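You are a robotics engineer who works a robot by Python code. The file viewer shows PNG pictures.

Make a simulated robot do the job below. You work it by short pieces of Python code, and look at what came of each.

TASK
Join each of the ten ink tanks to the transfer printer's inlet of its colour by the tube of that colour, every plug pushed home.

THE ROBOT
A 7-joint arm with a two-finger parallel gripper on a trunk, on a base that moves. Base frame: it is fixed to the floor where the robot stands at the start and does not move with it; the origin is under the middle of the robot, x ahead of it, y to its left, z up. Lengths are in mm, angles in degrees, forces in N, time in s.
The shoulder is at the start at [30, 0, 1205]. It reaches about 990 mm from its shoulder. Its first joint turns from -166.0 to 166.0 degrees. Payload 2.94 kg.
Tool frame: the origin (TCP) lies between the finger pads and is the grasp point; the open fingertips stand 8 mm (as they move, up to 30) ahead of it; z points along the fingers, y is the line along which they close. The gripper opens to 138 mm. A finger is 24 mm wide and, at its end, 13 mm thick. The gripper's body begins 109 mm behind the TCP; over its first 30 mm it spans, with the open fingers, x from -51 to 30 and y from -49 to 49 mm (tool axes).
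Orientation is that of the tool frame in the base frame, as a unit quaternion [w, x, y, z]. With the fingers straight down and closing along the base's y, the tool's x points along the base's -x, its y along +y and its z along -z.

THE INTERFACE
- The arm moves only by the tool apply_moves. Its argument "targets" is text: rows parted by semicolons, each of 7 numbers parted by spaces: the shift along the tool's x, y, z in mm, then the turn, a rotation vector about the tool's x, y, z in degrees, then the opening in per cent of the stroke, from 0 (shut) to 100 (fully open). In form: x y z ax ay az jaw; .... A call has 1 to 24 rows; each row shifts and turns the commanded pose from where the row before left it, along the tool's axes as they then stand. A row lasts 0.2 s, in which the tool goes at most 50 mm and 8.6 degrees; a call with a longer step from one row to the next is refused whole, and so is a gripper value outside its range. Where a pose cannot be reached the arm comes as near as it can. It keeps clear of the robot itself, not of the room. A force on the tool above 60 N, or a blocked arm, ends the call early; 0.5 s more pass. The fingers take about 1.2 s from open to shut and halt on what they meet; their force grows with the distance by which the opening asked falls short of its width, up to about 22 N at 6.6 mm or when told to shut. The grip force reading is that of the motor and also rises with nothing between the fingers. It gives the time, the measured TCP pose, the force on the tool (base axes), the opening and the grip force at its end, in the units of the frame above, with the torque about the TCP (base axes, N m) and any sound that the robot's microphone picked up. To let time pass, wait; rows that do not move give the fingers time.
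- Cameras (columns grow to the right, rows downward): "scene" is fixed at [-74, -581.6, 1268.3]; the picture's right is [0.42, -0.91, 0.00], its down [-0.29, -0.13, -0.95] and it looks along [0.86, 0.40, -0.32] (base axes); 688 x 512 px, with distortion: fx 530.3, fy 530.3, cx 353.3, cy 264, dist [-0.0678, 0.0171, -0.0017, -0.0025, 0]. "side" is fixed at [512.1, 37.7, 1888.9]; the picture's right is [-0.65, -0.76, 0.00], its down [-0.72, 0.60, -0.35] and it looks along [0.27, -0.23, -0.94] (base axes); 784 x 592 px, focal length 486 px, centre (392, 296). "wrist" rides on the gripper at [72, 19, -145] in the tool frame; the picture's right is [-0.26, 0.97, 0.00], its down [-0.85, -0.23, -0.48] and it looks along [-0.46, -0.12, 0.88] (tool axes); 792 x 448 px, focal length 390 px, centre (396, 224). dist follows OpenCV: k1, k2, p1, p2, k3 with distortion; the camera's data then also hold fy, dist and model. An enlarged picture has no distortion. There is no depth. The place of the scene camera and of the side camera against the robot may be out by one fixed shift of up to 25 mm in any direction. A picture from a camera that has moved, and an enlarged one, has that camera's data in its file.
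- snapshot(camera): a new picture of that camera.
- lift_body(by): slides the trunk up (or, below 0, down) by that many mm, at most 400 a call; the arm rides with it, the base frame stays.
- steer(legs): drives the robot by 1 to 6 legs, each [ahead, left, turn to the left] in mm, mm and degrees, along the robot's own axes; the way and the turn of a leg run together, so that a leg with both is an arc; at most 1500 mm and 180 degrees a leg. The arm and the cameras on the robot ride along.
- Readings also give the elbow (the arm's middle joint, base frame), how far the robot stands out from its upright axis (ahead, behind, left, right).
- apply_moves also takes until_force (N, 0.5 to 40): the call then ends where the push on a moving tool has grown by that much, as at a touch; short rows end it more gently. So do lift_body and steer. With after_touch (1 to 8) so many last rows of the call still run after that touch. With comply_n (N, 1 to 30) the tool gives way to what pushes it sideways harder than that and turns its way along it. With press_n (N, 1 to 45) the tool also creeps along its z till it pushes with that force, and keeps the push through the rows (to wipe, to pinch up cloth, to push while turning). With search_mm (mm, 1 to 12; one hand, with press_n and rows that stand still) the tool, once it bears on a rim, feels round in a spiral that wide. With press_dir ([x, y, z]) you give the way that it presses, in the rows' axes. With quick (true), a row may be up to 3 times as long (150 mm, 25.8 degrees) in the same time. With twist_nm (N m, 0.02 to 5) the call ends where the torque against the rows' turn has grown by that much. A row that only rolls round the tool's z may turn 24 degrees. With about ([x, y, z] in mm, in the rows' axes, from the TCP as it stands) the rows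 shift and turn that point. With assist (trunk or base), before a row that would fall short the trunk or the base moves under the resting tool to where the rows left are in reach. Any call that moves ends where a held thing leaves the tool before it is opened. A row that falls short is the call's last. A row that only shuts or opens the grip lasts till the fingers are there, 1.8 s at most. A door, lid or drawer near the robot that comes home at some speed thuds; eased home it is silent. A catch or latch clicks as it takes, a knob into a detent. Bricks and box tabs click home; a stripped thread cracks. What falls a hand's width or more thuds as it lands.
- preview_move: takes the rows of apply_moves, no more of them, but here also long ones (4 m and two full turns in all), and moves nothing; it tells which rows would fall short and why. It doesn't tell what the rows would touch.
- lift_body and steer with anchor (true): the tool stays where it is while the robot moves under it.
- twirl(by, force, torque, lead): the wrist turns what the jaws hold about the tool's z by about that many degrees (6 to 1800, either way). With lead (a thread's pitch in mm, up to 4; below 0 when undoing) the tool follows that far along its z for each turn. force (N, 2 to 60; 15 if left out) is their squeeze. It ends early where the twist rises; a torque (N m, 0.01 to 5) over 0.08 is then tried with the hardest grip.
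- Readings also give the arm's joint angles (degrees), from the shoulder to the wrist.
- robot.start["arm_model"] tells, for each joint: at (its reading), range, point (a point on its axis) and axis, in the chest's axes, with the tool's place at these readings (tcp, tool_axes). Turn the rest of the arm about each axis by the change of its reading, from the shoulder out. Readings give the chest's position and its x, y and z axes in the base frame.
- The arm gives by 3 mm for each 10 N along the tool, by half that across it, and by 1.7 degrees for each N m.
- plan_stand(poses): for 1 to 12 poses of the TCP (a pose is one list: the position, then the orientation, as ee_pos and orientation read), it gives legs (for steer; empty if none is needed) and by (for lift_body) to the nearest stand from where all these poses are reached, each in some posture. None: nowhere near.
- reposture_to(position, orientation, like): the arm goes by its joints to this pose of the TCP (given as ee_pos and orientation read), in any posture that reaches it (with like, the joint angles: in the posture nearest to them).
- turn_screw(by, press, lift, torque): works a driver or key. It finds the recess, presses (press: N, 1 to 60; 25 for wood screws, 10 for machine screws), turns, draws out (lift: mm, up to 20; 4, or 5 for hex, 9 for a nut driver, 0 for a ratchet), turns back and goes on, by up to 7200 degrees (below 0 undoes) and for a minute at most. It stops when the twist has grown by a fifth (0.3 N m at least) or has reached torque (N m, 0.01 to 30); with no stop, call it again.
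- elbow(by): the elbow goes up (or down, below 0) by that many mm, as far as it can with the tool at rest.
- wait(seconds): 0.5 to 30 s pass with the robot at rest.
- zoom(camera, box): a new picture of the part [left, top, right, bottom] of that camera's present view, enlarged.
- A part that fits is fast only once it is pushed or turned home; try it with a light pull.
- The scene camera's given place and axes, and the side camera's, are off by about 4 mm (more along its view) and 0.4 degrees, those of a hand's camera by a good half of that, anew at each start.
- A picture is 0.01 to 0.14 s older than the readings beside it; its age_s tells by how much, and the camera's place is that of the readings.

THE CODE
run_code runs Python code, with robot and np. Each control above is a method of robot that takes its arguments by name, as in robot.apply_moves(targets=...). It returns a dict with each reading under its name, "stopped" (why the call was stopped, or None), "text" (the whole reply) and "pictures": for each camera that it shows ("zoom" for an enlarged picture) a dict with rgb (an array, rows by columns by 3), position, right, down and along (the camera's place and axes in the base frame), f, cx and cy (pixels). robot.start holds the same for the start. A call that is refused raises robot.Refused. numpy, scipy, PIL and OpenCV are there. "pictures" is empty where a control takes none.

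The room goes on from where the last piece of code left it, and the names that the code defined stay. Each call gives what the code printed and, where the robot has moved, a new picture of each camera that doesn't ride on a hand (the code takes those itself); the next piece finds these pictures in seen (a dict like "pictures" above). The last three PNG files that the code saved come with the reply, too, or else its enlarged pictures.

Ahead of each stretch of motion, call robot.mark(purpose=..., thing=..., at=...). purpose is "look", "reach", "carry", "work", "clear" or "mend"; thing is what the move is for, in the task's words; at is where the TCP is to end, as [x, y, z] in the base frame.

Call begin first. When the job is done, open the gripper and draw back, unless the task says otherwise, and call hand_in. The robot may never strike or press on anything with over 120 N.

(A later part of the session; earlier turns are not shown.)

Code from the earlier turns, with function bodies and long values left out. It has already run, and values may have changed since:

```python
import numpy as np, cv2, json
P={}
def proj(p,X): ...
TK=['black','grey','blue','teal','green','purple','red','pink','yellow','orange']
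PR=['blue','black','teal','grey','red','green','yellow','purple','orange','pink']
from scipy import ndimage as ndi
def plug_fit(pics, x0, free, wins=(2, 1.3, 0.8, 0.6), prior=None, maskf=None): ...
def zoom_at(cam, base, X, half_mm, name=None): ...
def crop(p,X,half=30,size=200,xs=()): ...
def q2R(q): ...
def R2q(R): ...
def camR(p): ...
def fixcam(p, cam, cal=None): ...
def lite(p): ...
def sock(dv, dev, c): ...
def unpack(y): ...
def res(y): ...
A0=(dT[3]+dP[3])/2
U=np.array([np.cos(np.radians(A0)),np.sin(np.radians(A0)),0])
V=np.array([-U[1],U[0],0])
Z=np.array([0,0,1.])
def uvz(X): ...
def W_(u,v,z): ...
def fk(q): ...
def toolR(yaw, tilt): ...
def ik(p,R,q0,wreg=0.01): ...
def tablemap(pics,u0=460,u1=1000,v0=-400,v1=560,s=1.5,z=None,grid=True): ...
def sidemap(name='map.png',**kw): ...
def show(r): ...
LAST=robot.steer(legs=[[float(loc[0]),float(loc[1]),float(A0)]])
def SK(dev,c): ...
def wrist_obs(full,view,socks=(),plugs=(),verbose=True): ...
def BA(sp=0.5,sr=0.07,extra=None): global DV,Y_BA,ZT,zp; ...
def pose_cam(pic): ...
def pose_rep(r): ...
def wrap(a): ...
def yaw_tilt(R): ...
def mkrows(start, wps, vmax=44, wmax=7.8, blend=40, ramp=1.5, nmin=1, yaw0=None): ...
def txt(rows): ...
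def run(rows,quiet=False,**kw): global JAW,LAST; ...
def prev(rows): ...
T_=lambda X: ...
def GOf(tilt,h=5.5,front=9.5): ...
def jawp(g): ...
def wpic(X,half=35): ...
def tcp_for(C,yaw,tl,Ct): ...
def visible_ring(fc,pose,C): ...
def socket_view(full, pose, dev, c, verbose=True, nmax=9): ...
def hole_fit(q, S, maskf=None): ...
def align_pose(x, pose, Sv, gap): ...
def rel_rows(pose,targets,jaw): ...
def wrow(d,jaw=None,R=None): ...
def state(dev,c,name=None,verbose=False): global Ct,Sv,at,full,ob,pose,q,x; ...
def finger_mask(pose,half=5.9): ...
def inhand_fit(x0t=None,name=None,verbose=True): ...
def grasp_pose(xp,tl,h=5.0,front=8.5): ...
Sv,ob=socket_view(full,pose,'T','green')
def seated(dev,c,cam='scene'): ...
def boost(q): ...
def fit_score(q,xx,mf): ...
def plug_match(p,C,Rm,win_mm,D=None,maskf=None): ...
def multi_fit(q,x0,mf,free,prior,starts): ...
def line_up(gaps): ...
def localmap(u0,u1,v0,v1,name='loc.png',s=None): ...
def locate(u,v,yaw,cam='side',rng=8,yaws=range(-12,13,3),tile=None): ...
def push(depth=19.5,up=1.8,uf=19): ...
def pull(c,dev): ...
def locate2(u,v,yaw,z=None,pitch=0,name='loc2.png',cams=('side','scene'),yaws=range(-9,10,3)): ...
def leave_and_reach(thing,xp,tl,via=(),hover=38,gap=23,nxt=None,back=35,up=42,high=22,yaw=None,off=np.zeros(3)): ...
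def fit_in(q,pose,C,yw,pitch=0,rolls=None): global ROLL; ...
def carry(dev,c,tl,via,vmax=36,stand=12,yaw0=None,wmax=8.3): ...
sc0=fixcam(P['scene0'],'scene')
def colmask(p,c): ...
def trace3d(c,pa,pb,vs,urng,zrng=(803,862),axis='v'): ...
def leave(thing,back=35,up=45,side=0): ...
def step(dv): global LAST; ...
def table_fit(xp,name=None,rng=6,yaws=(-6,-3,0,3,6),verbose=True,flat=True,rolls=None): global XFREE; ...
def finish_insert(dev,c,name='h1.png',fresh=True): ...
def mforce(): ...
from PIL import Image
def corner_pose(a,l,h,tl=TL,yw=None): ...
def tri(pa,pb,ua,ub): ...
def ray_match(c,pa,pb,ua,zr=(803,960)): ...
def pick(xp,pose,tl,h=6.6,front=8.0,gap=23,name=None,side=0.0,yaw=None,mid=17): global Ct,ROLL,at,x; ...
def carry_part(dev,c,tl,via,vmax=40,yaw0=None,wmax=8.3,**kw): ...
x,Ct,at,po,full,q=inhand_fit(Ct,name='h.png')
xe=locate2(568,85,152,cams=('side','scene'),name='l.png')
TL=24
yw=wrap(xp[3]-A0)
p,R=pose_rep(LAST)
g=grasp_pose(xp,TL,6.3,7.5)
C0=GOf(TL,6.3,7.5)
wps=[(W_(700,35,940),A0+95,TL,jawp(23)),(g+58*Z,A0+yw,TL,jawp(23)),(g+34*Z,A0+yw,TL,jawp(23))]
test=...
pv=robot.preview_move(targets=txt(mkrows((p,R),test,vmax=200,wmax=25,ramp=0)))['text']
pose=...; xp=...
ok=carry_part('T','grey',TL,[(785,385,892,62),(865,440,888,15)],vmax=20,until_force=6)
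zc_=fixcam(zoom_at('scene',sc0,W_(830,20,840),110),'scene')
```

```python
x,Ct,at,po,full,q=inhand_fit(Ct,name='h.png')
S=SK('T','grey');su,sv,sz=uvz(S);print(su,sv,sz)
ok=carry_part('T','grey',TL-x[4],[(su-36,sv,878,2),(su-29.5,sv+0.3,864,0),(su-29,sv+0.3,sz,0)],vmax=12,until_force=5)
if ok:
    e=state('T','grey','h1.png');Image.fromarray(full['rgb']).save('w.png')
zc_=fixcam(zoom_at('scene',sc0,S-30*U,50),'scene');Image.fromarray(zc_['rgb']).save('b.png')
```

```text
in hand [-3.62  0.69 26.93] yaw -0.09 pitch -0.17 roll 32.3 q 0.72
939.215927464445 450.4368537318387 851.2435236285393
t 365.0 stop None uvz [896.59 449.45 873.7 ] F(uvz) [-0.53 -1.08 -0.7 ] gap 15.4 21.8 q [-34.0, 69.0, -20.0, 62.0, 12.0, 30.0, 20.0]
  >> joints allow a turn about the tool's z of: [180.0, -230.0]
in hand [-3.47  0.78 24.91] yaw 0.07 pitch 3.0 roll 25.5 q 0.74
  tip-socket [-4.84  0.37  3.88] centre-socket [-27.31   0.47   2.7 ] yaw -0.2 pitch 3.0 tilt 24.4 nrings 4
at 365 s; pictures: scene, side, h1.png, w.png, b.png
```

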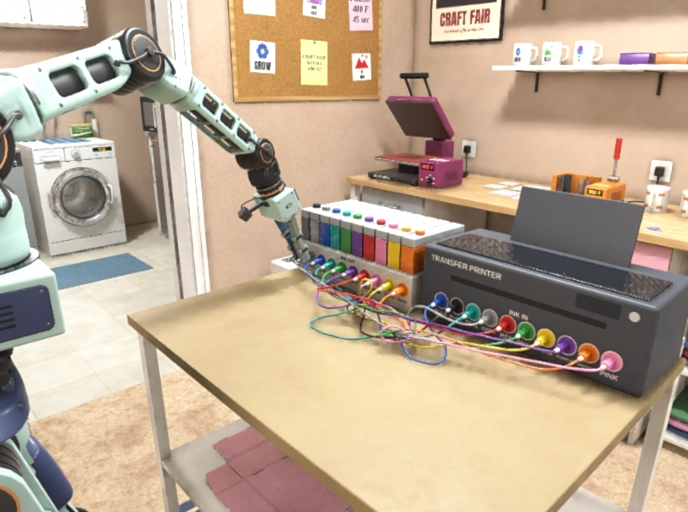

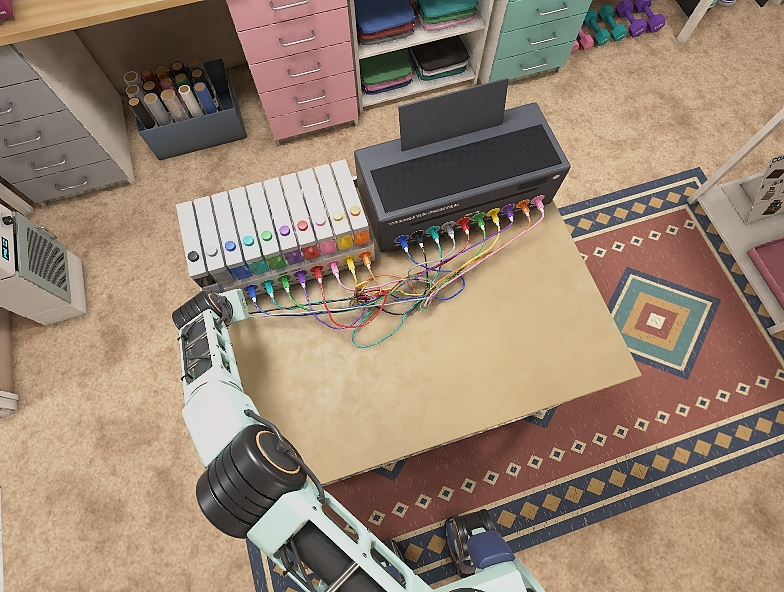

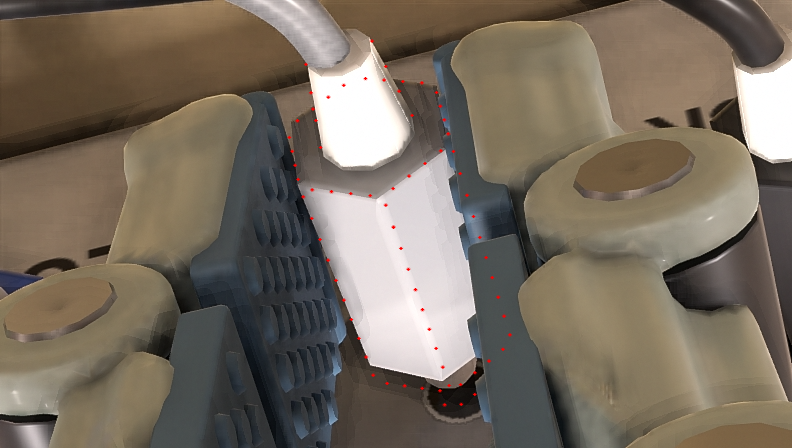

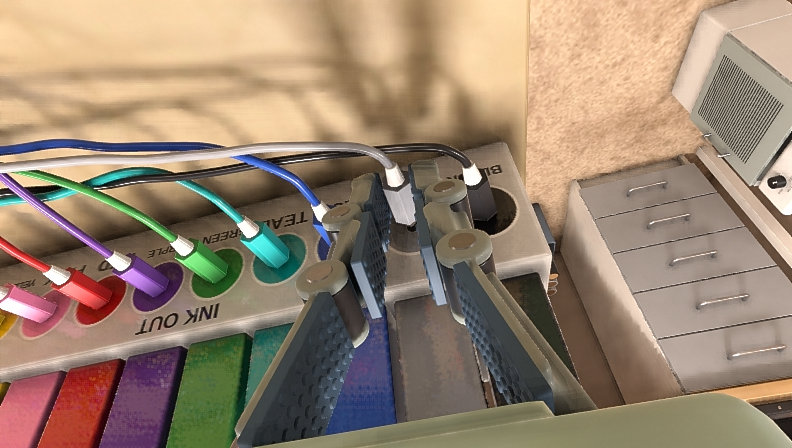

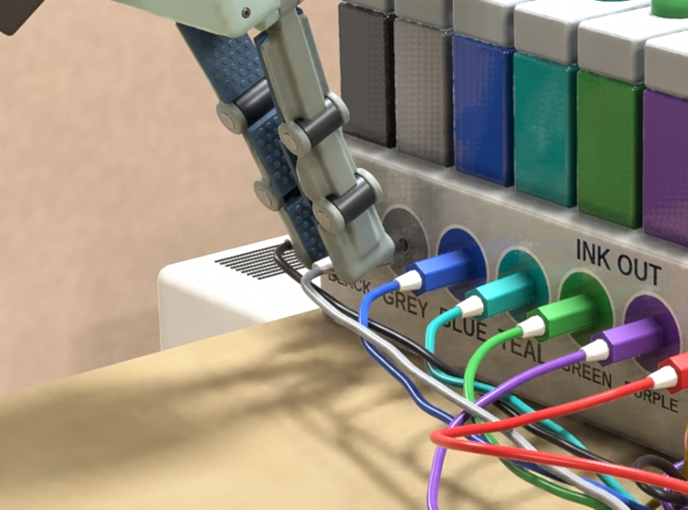

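```python
_fit_in=fit_in
PITCH_IN=-0.35-TL   # plug pitch minus tool tilt, as gripped
def fit_in(q,pose,C,yw):
    tl=yaw_tilt(pose[1])[1];x0=np.r_[C,yw-0.3,PITCH_IN+tl,30.5];mf=finger_mask(pose);qb=boost(q)
    xx,qq=plug_fit([qb],x0,[0,1,2,3,4,5],wins=(0.45,0.35,0.3,0.3),prior=[0.6,0.6,0.6,1,1,2],maskf=mf)
    return xx,fit_score(qb,xx,mf)
Ct=np.array([-3.7,0.5,27.05])
e=state('T','grey','h1.png')
```

```text
in hand [-3.86  0.61 27.37] yaw -0.05 pitch 0.25 roll 31.5 q 0.78
  tip-socket [-3.45  0.14  0.72] centre-socket [-25.94   0.28   0.62] yaw -0.4 pitch 0.3 tilt 24.4 nrings 4
at 365 s; pictures: h1.png
```

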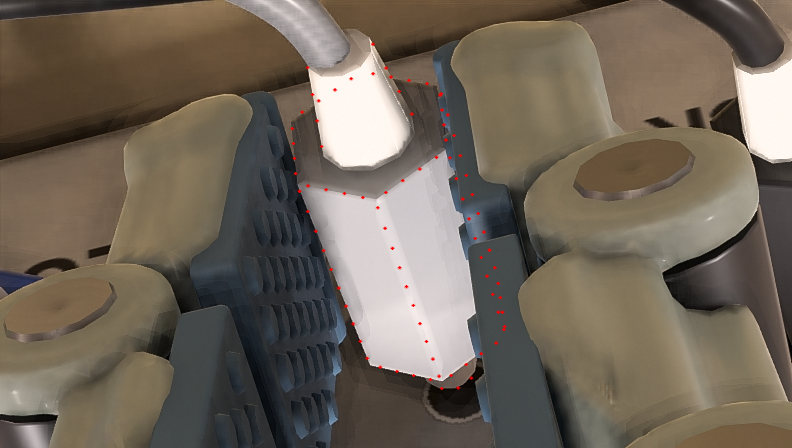

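```python
robot.mark(purpose='work',thing='push the grey plug into the grey ink tank outlet',at=align_pose(x,pose,Sv,-9)[0].round().tolist())
sn=push();print('snap',sn)
fit_in=_fit_in;ROLL=31
e=state('T','grey','h1.png')
if sn:
    f=pull('grey','T');print('pull holds',round(f,1))
zc_=fixcam(zoom_at('scene',sc0,S-30*U,50),'scene');Image.fromarray(zc_['rgb']).save('b.png')
```

```text
t 367.6 stop stopped in row 10: the force on the tool changed by as much as was asked; the commanded pose now lies on the row's line, as far along as the tool got uvz [910.2  449.72 874.4 ] F(uvz) [-0.46 -0.73 -0.1 ] gap 15.4 21.8 q [-32.0, 71.0, -18.0, 55.0, 12.0, 34.0, 19.0]
  >> joints allow a turn about the tool's z of: [170.0, -230.0] | heard: snap | stopped in row 10: the force on the tool changed by as much as was asked; the commanded pose now lies on the row's line, as far along as the tool got
snap True
in hand [-1.33 -0.03 27.3 ] yaw 0.34 pitch 5.31 roll 22.4 q 0.7
  tip-socket [ 6.47 -0.04  1.  ] centre-socket [-15.93  -0.32  -1.08] yaw 0.7 pitch 5.3 tilt 23.2 nrings 4
t 368.7 stop None uvz [909.23 448.67 876.5 ] F(uvz) [ 7.14 -1.08 -1.5 ] gap 15.4 21.7 q [-32.0, 70.0, -19.0, 58.0, 12.0, 32.0, 20.0]
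  >> mean force: [4.92, -2.07, -1.72] | joints allow a turn about the tool's z of: [170.0, -230.0]
pull holds 7.1
at 369 s; pictures: scene, side, h1.png, b.png
```

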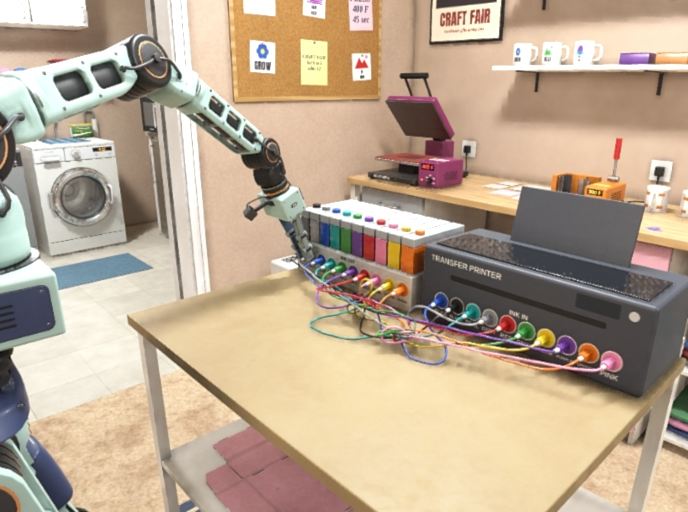

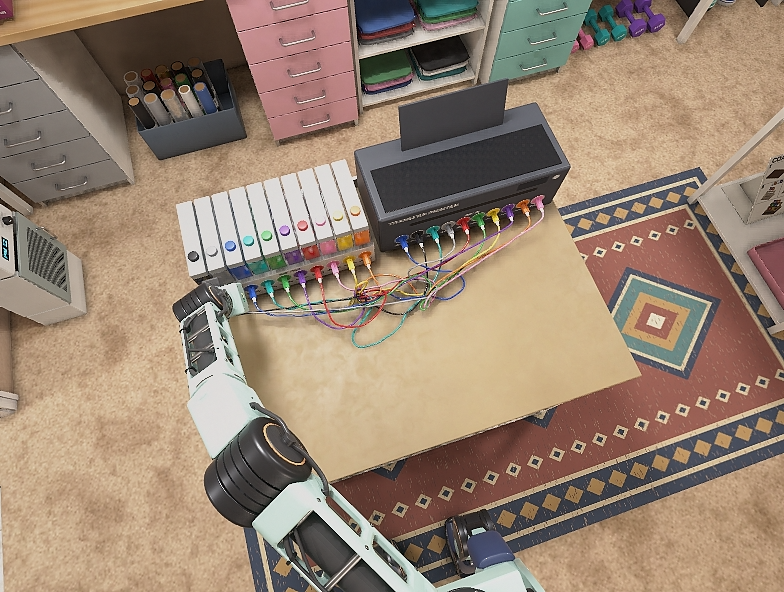

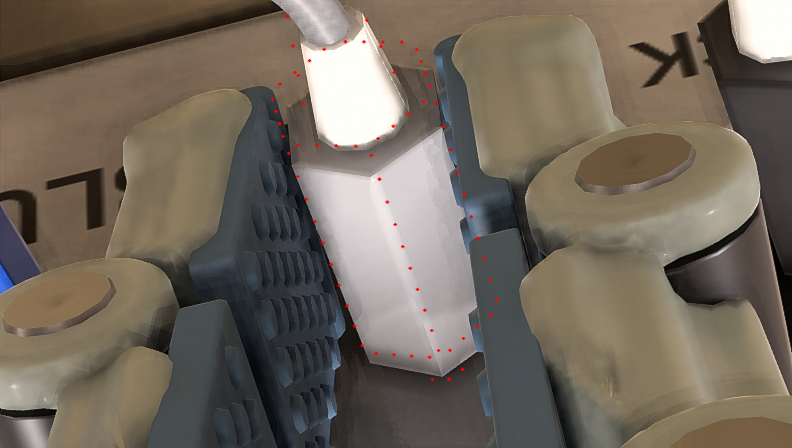

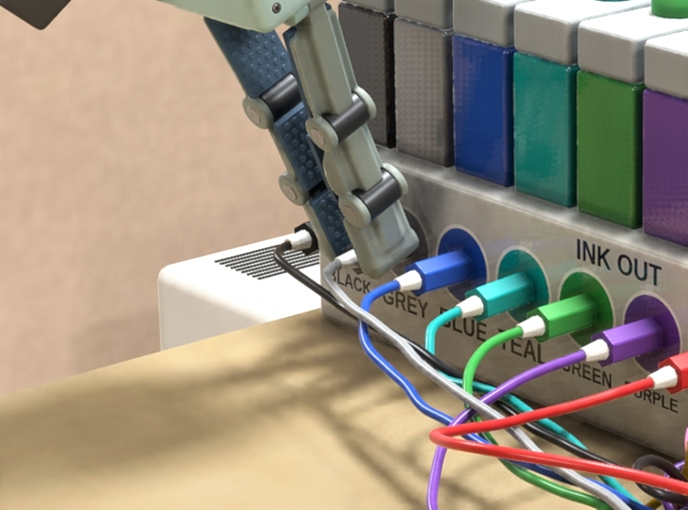

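```python
p,R=pose_rep(LAST);y0,t0=yaw_tilt(R);end=W_(690,420,1010)
robot.mark(purpose='clear',thing='grey tube plug in the grey ink tank outlet',at=end.round().tolist())
run([np.r_[0,0,0,0,0,0,jawp(23)]],quiet=True);p,R=pose_rep(LAST)
rows=mkrows((p,R),[(p-7*U+18*Z,y0,t0,jawp(23)),(p-30*U+62*Z,y0,t0,jawp(23)),(end,y0,15,70)],blend=30,ramp=2)
print(prev(rows));run(rows)
sidemap()
a=fixcam(zoom_at('scene',sc0,W_(925,315,851),115),'scene');b=fixcam(zoom_at('scene',sc0,W_(940,-150,851),150),'scene')
Image.fromarray(a['rgb']).resize((1376,1024),Image.LANCZOS).save('a.png');Image.fromarray(b['rgb']).resize((1376,1024),Image.LANCZOS).save('b.png')
```

```text
every row is in reach
t 371.8 stop None uvz [ 687.84  418.87 1011.  ] F(uvz) [ 1.11 -0.08 -0.4 ] gap 95.9 0.0 q [-46.0, 32.0, -22.0, 106.0, 8.0, 31.0, 22.0]
  >> joints allow a turn about the tool's z of: [190.0, -250.0]
at 372 s; pictures: scene, side, map.png, a.png, b.png
```

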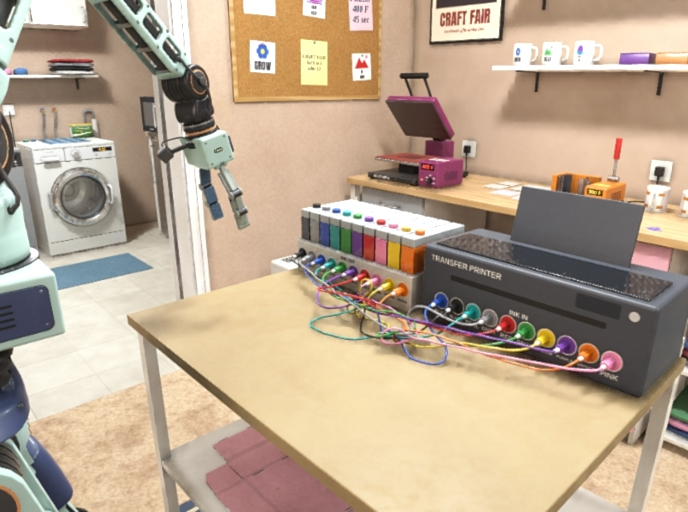

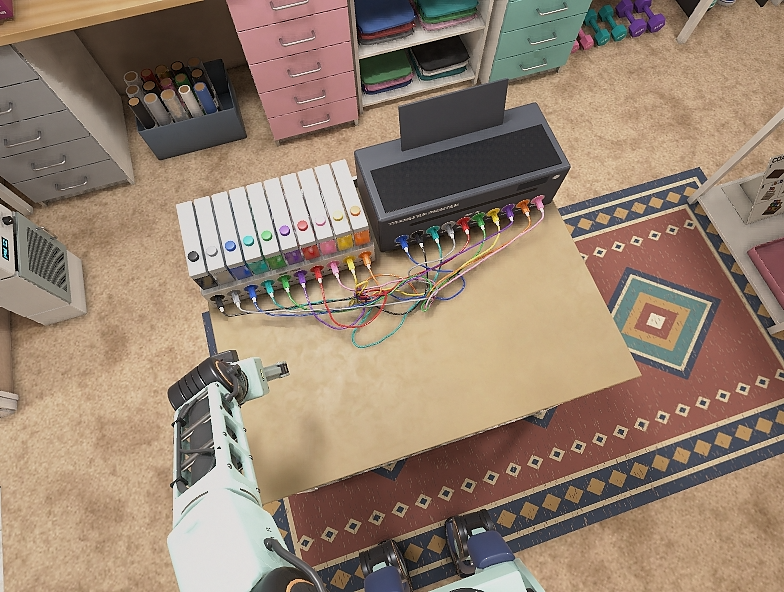

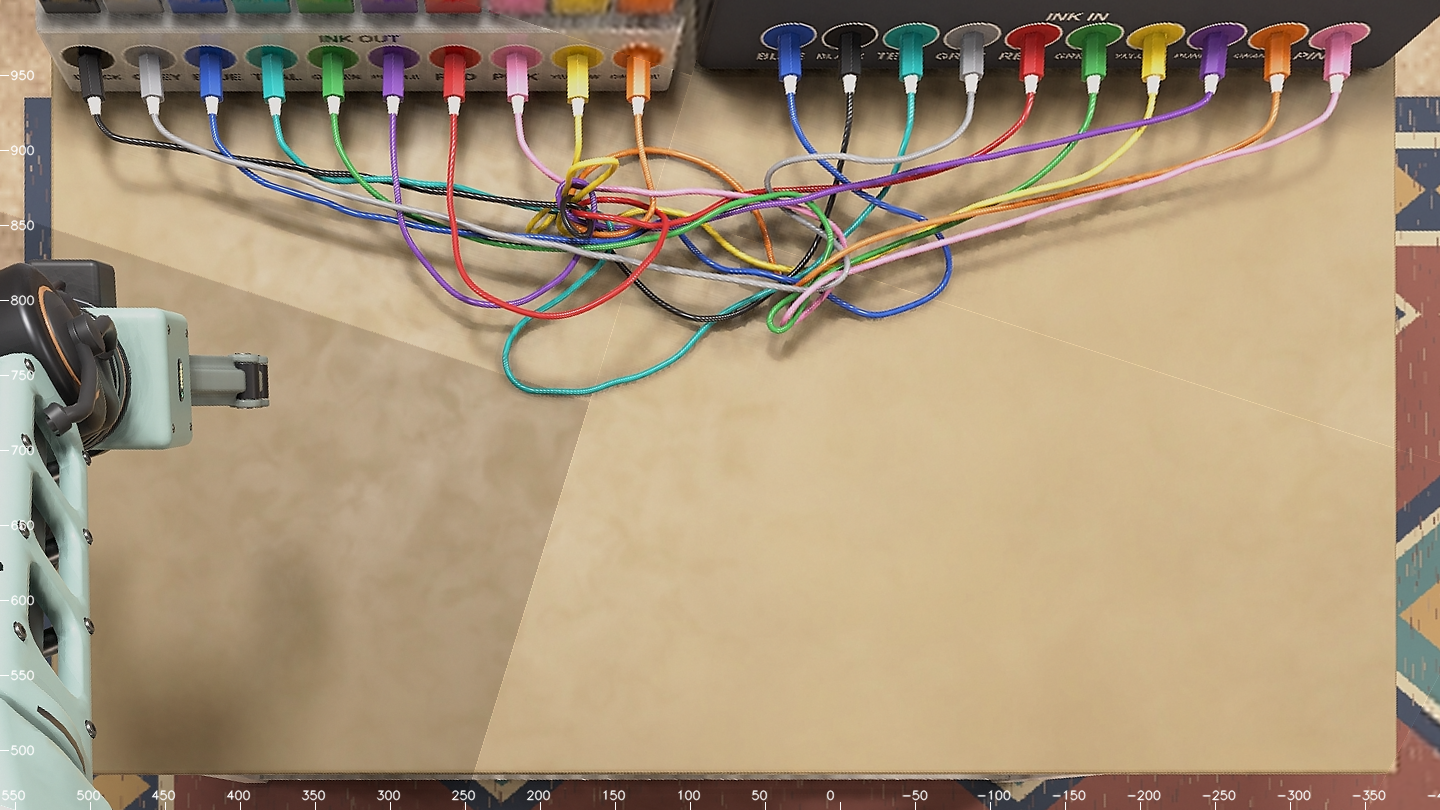

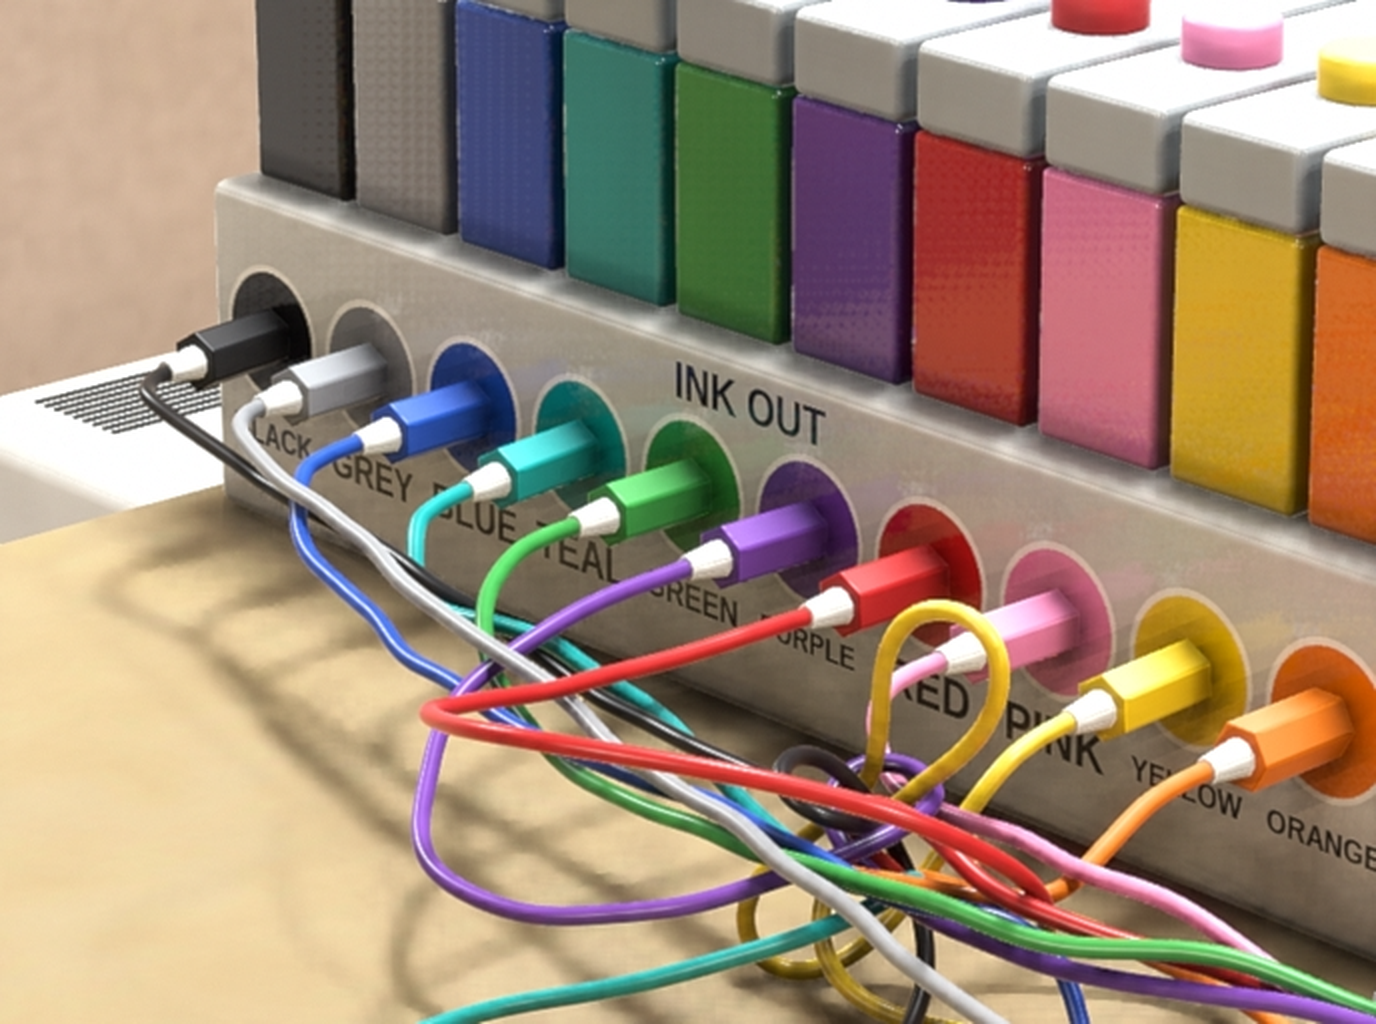

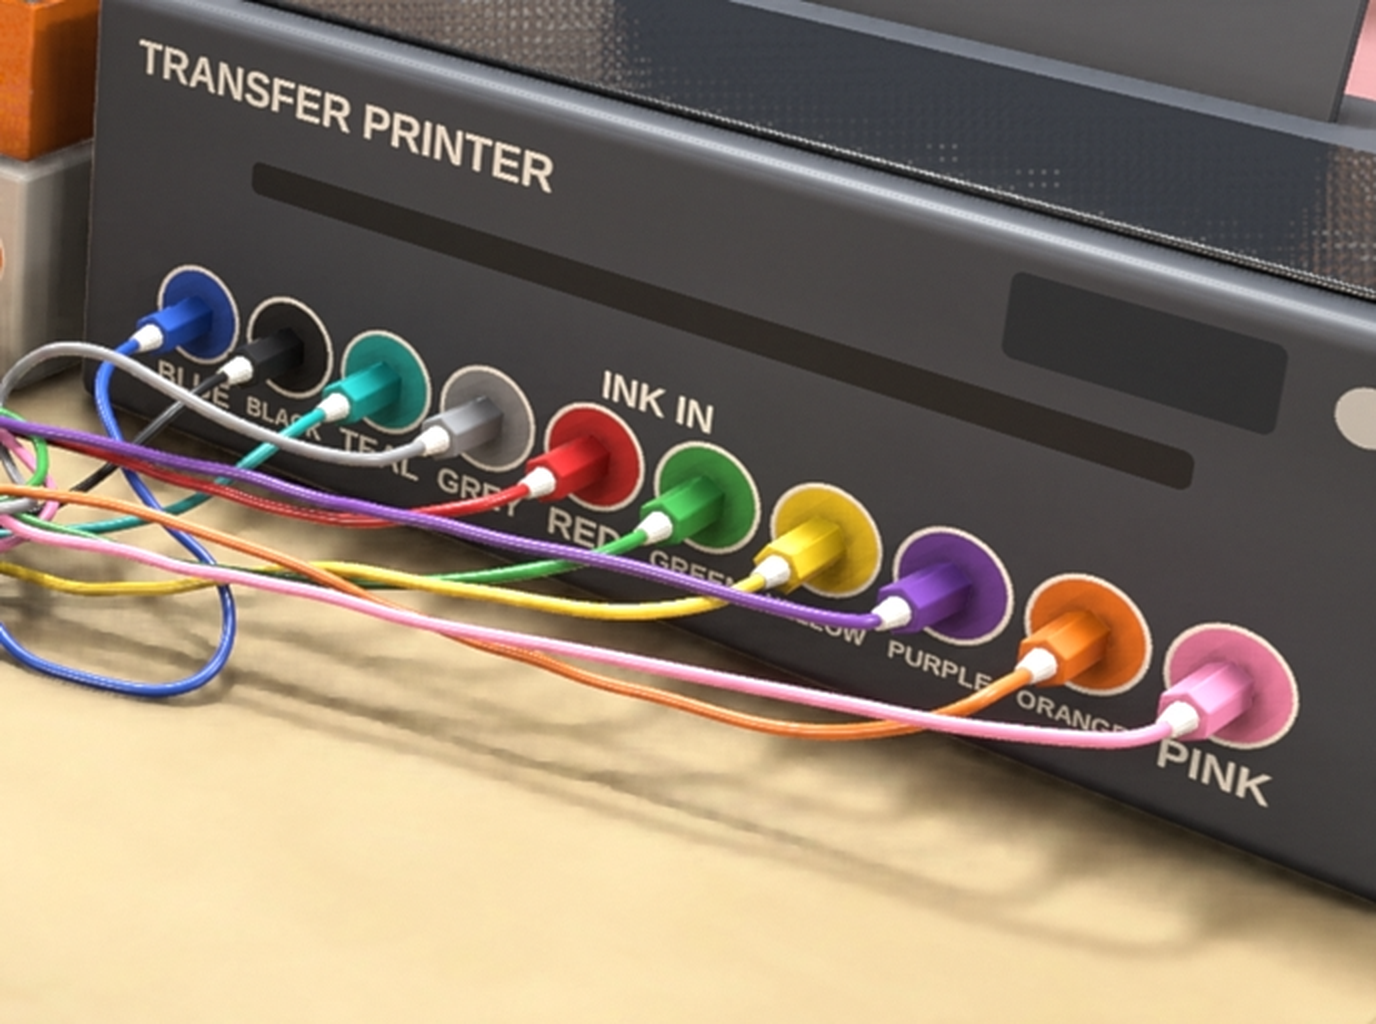

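```python
r=robot.wait(seconds=4);print([l for l in r['text'].split('\n') if 'heard' in l])
fs=fixcam(P['side0'],'side');tiles={}
for dev,L in(('T',TK),('P',PR)):
    tl_=[];sc_=[]
    for c in L:
        S=SK(dev,c)
        zs=fixcam(zoom_at('side',fs,S-15*U,25),'side');zc=fixcam(zoom_at('scene',sc0,S-15*U,25),'scene')
        uu,vv=np.meshgrid(np.arange(14,-48,-0.2),np.arange(15,-15,-0.2),indexing='ij')
        X=(S+uu[...,None]*U+vv[...,None]*V).reshape(-1,3);uv=proj(zs,X)-0.5
        im=np.stack([ndi.map_coordinates(zs['rgb'][...,k].astype(float),[uv[:,1],uv[:,0]],order=1) for k in range(3)],-1).reshape(*uu.shape,3)
        # end of the white cone
        w=(im.min(-1)>170)&(im.max(-1)-im.min(-1)<28)&(uu<-24)&(uu>-44)&(abs(vv)<8)
        rows_=np.where(w.sum(1)>14)[0];ue=uu[rows_.max(),0] if len(rows_) else np.nan
        print(dev,c,'cone end %.1f mm from the panel'%(-ue))
        im=im.astype(np.uint8).copy();im[70,::4]=(255,0,0);im[70+180,::4]=(255,0,0)
        tl_.append(im);sc_.append(np.array(Image.fromarray(crop(zc,S-12*U,24,400)).resize((300,300),Image.LANCZOS)))
    tiles[dev]=(np.hstack(tl_),np.vstack([np.hstack(sc_[:5]),np.hstack(sc_[5:])]))
Image.fromarray(np.vstack([tiles['T'][0],tiles['P'][0]])).save('top.png')
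Image.fromarray(tiles['T'][1]).save('a.png');Image.fromarray(tiles['P'][1]).save('b.png')
```

```text
[]
T black cone end 35.4 mm from the panel
T grey cone end 35.4 mm from the panel
T blue cone end 35.0 mm from the panel
T teal cone end 36.0 mm from the panel
T green cone end 34.8 mm from the panel
T purple cone end 35.0 mm from the panel
T red cone end 35.0 mm from the panel
T pink cone end 34.8 mm from the panel
T yellow cone end 36.0 mm from the panel
T orange cone end 35.4 mm from the panel
P blue cone end 35.4 mm from the panel
P black cone end 35.0 mm from the panel
P teal cone end 35.4 mm from the panel
P grey cone end 44.0 mm from the panel
P red cone end 35.0 mm from the panel
P green cone end 35.6 mm from the panel
P yellow cone end 35.6 mm from the panel
P purple cone end 35.2 mm from the panel
P orange cone end 34.6 mm from the panel
P pink cone end 35.2 mm from the panel
at 376 s; pictures: scene, side, top.png, a.png, b.png
```

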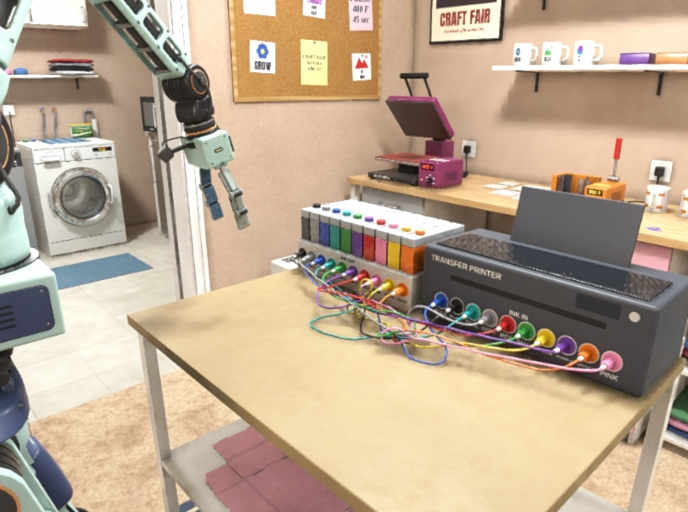

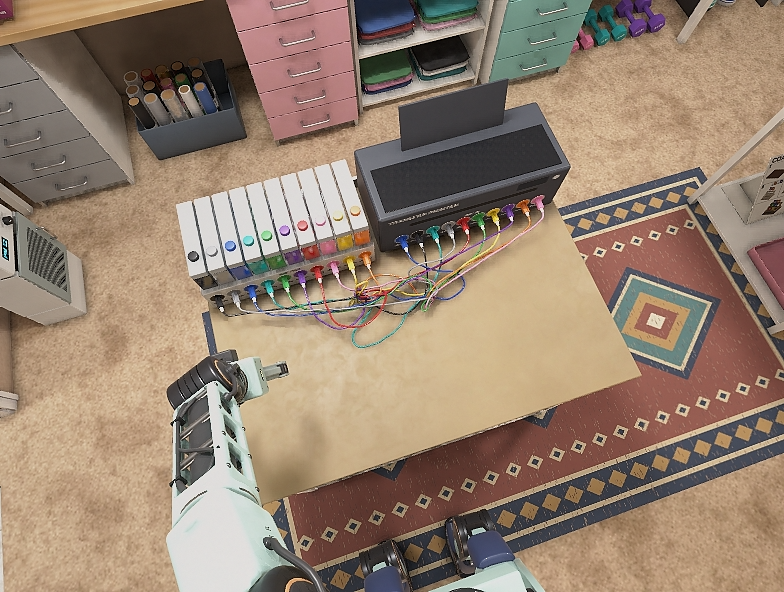

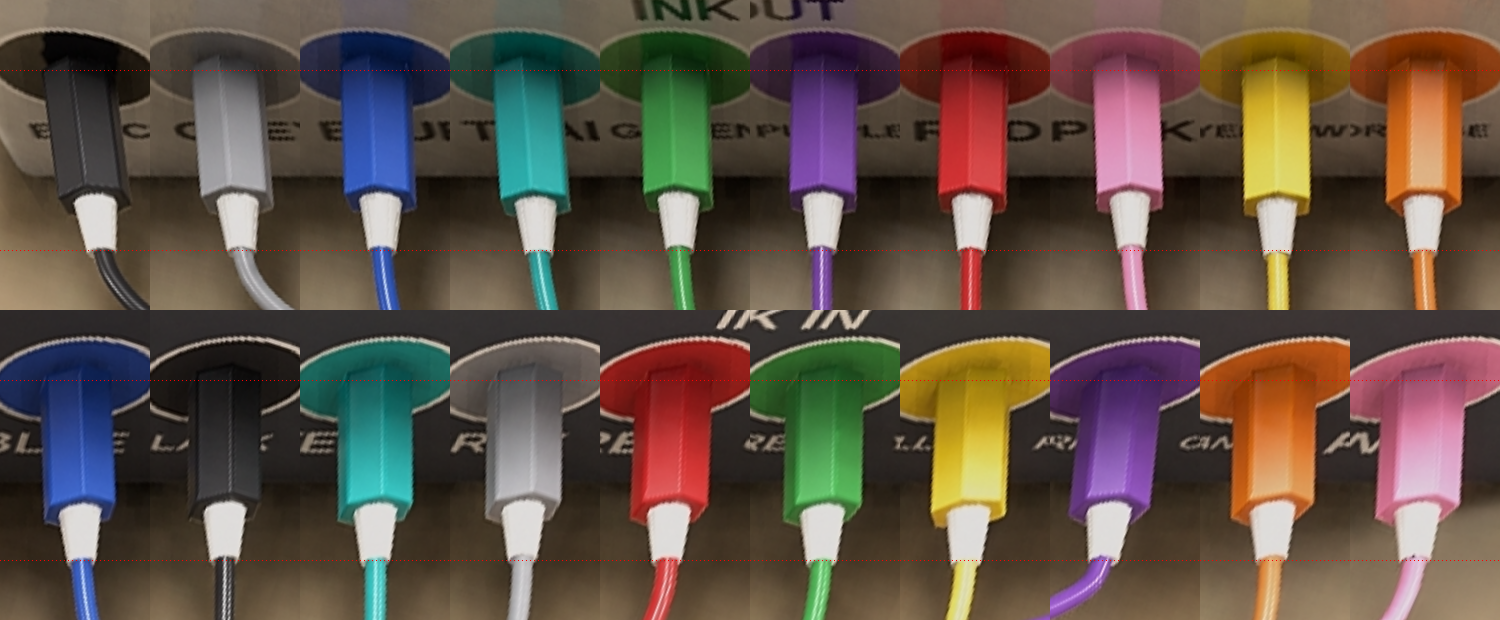

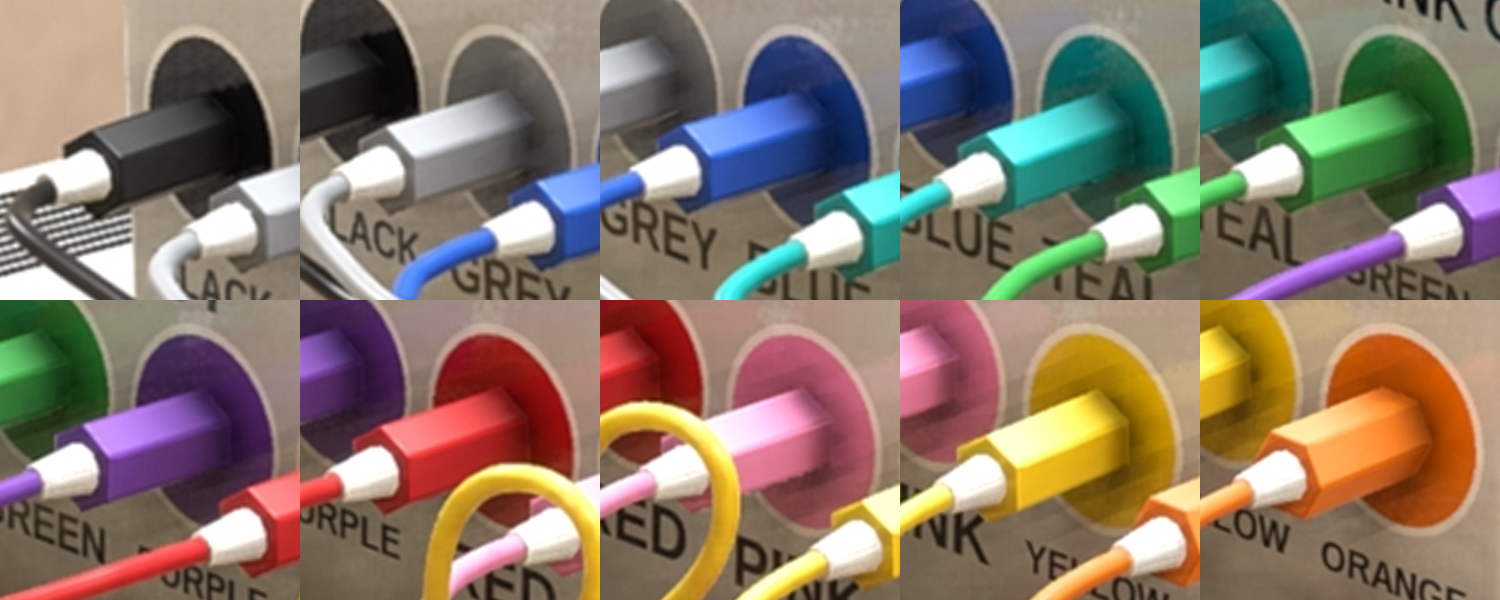

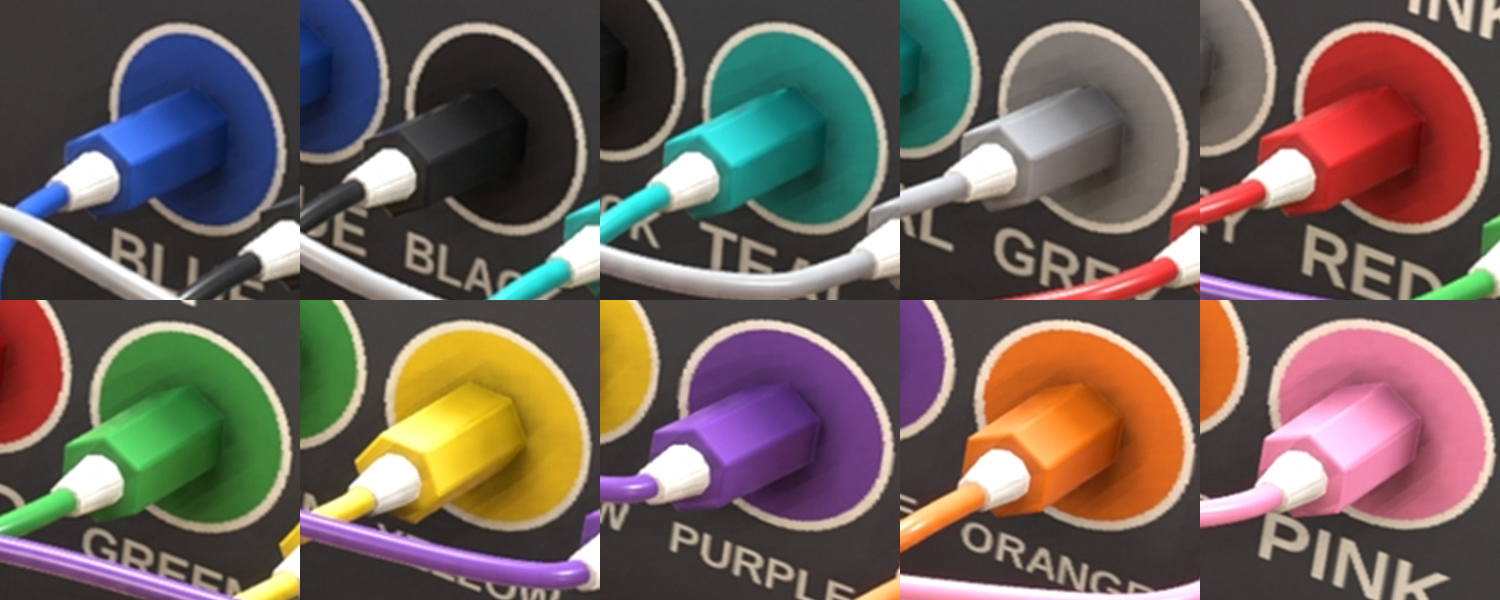

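Request:
hand_in()

```text
Handed in.
```

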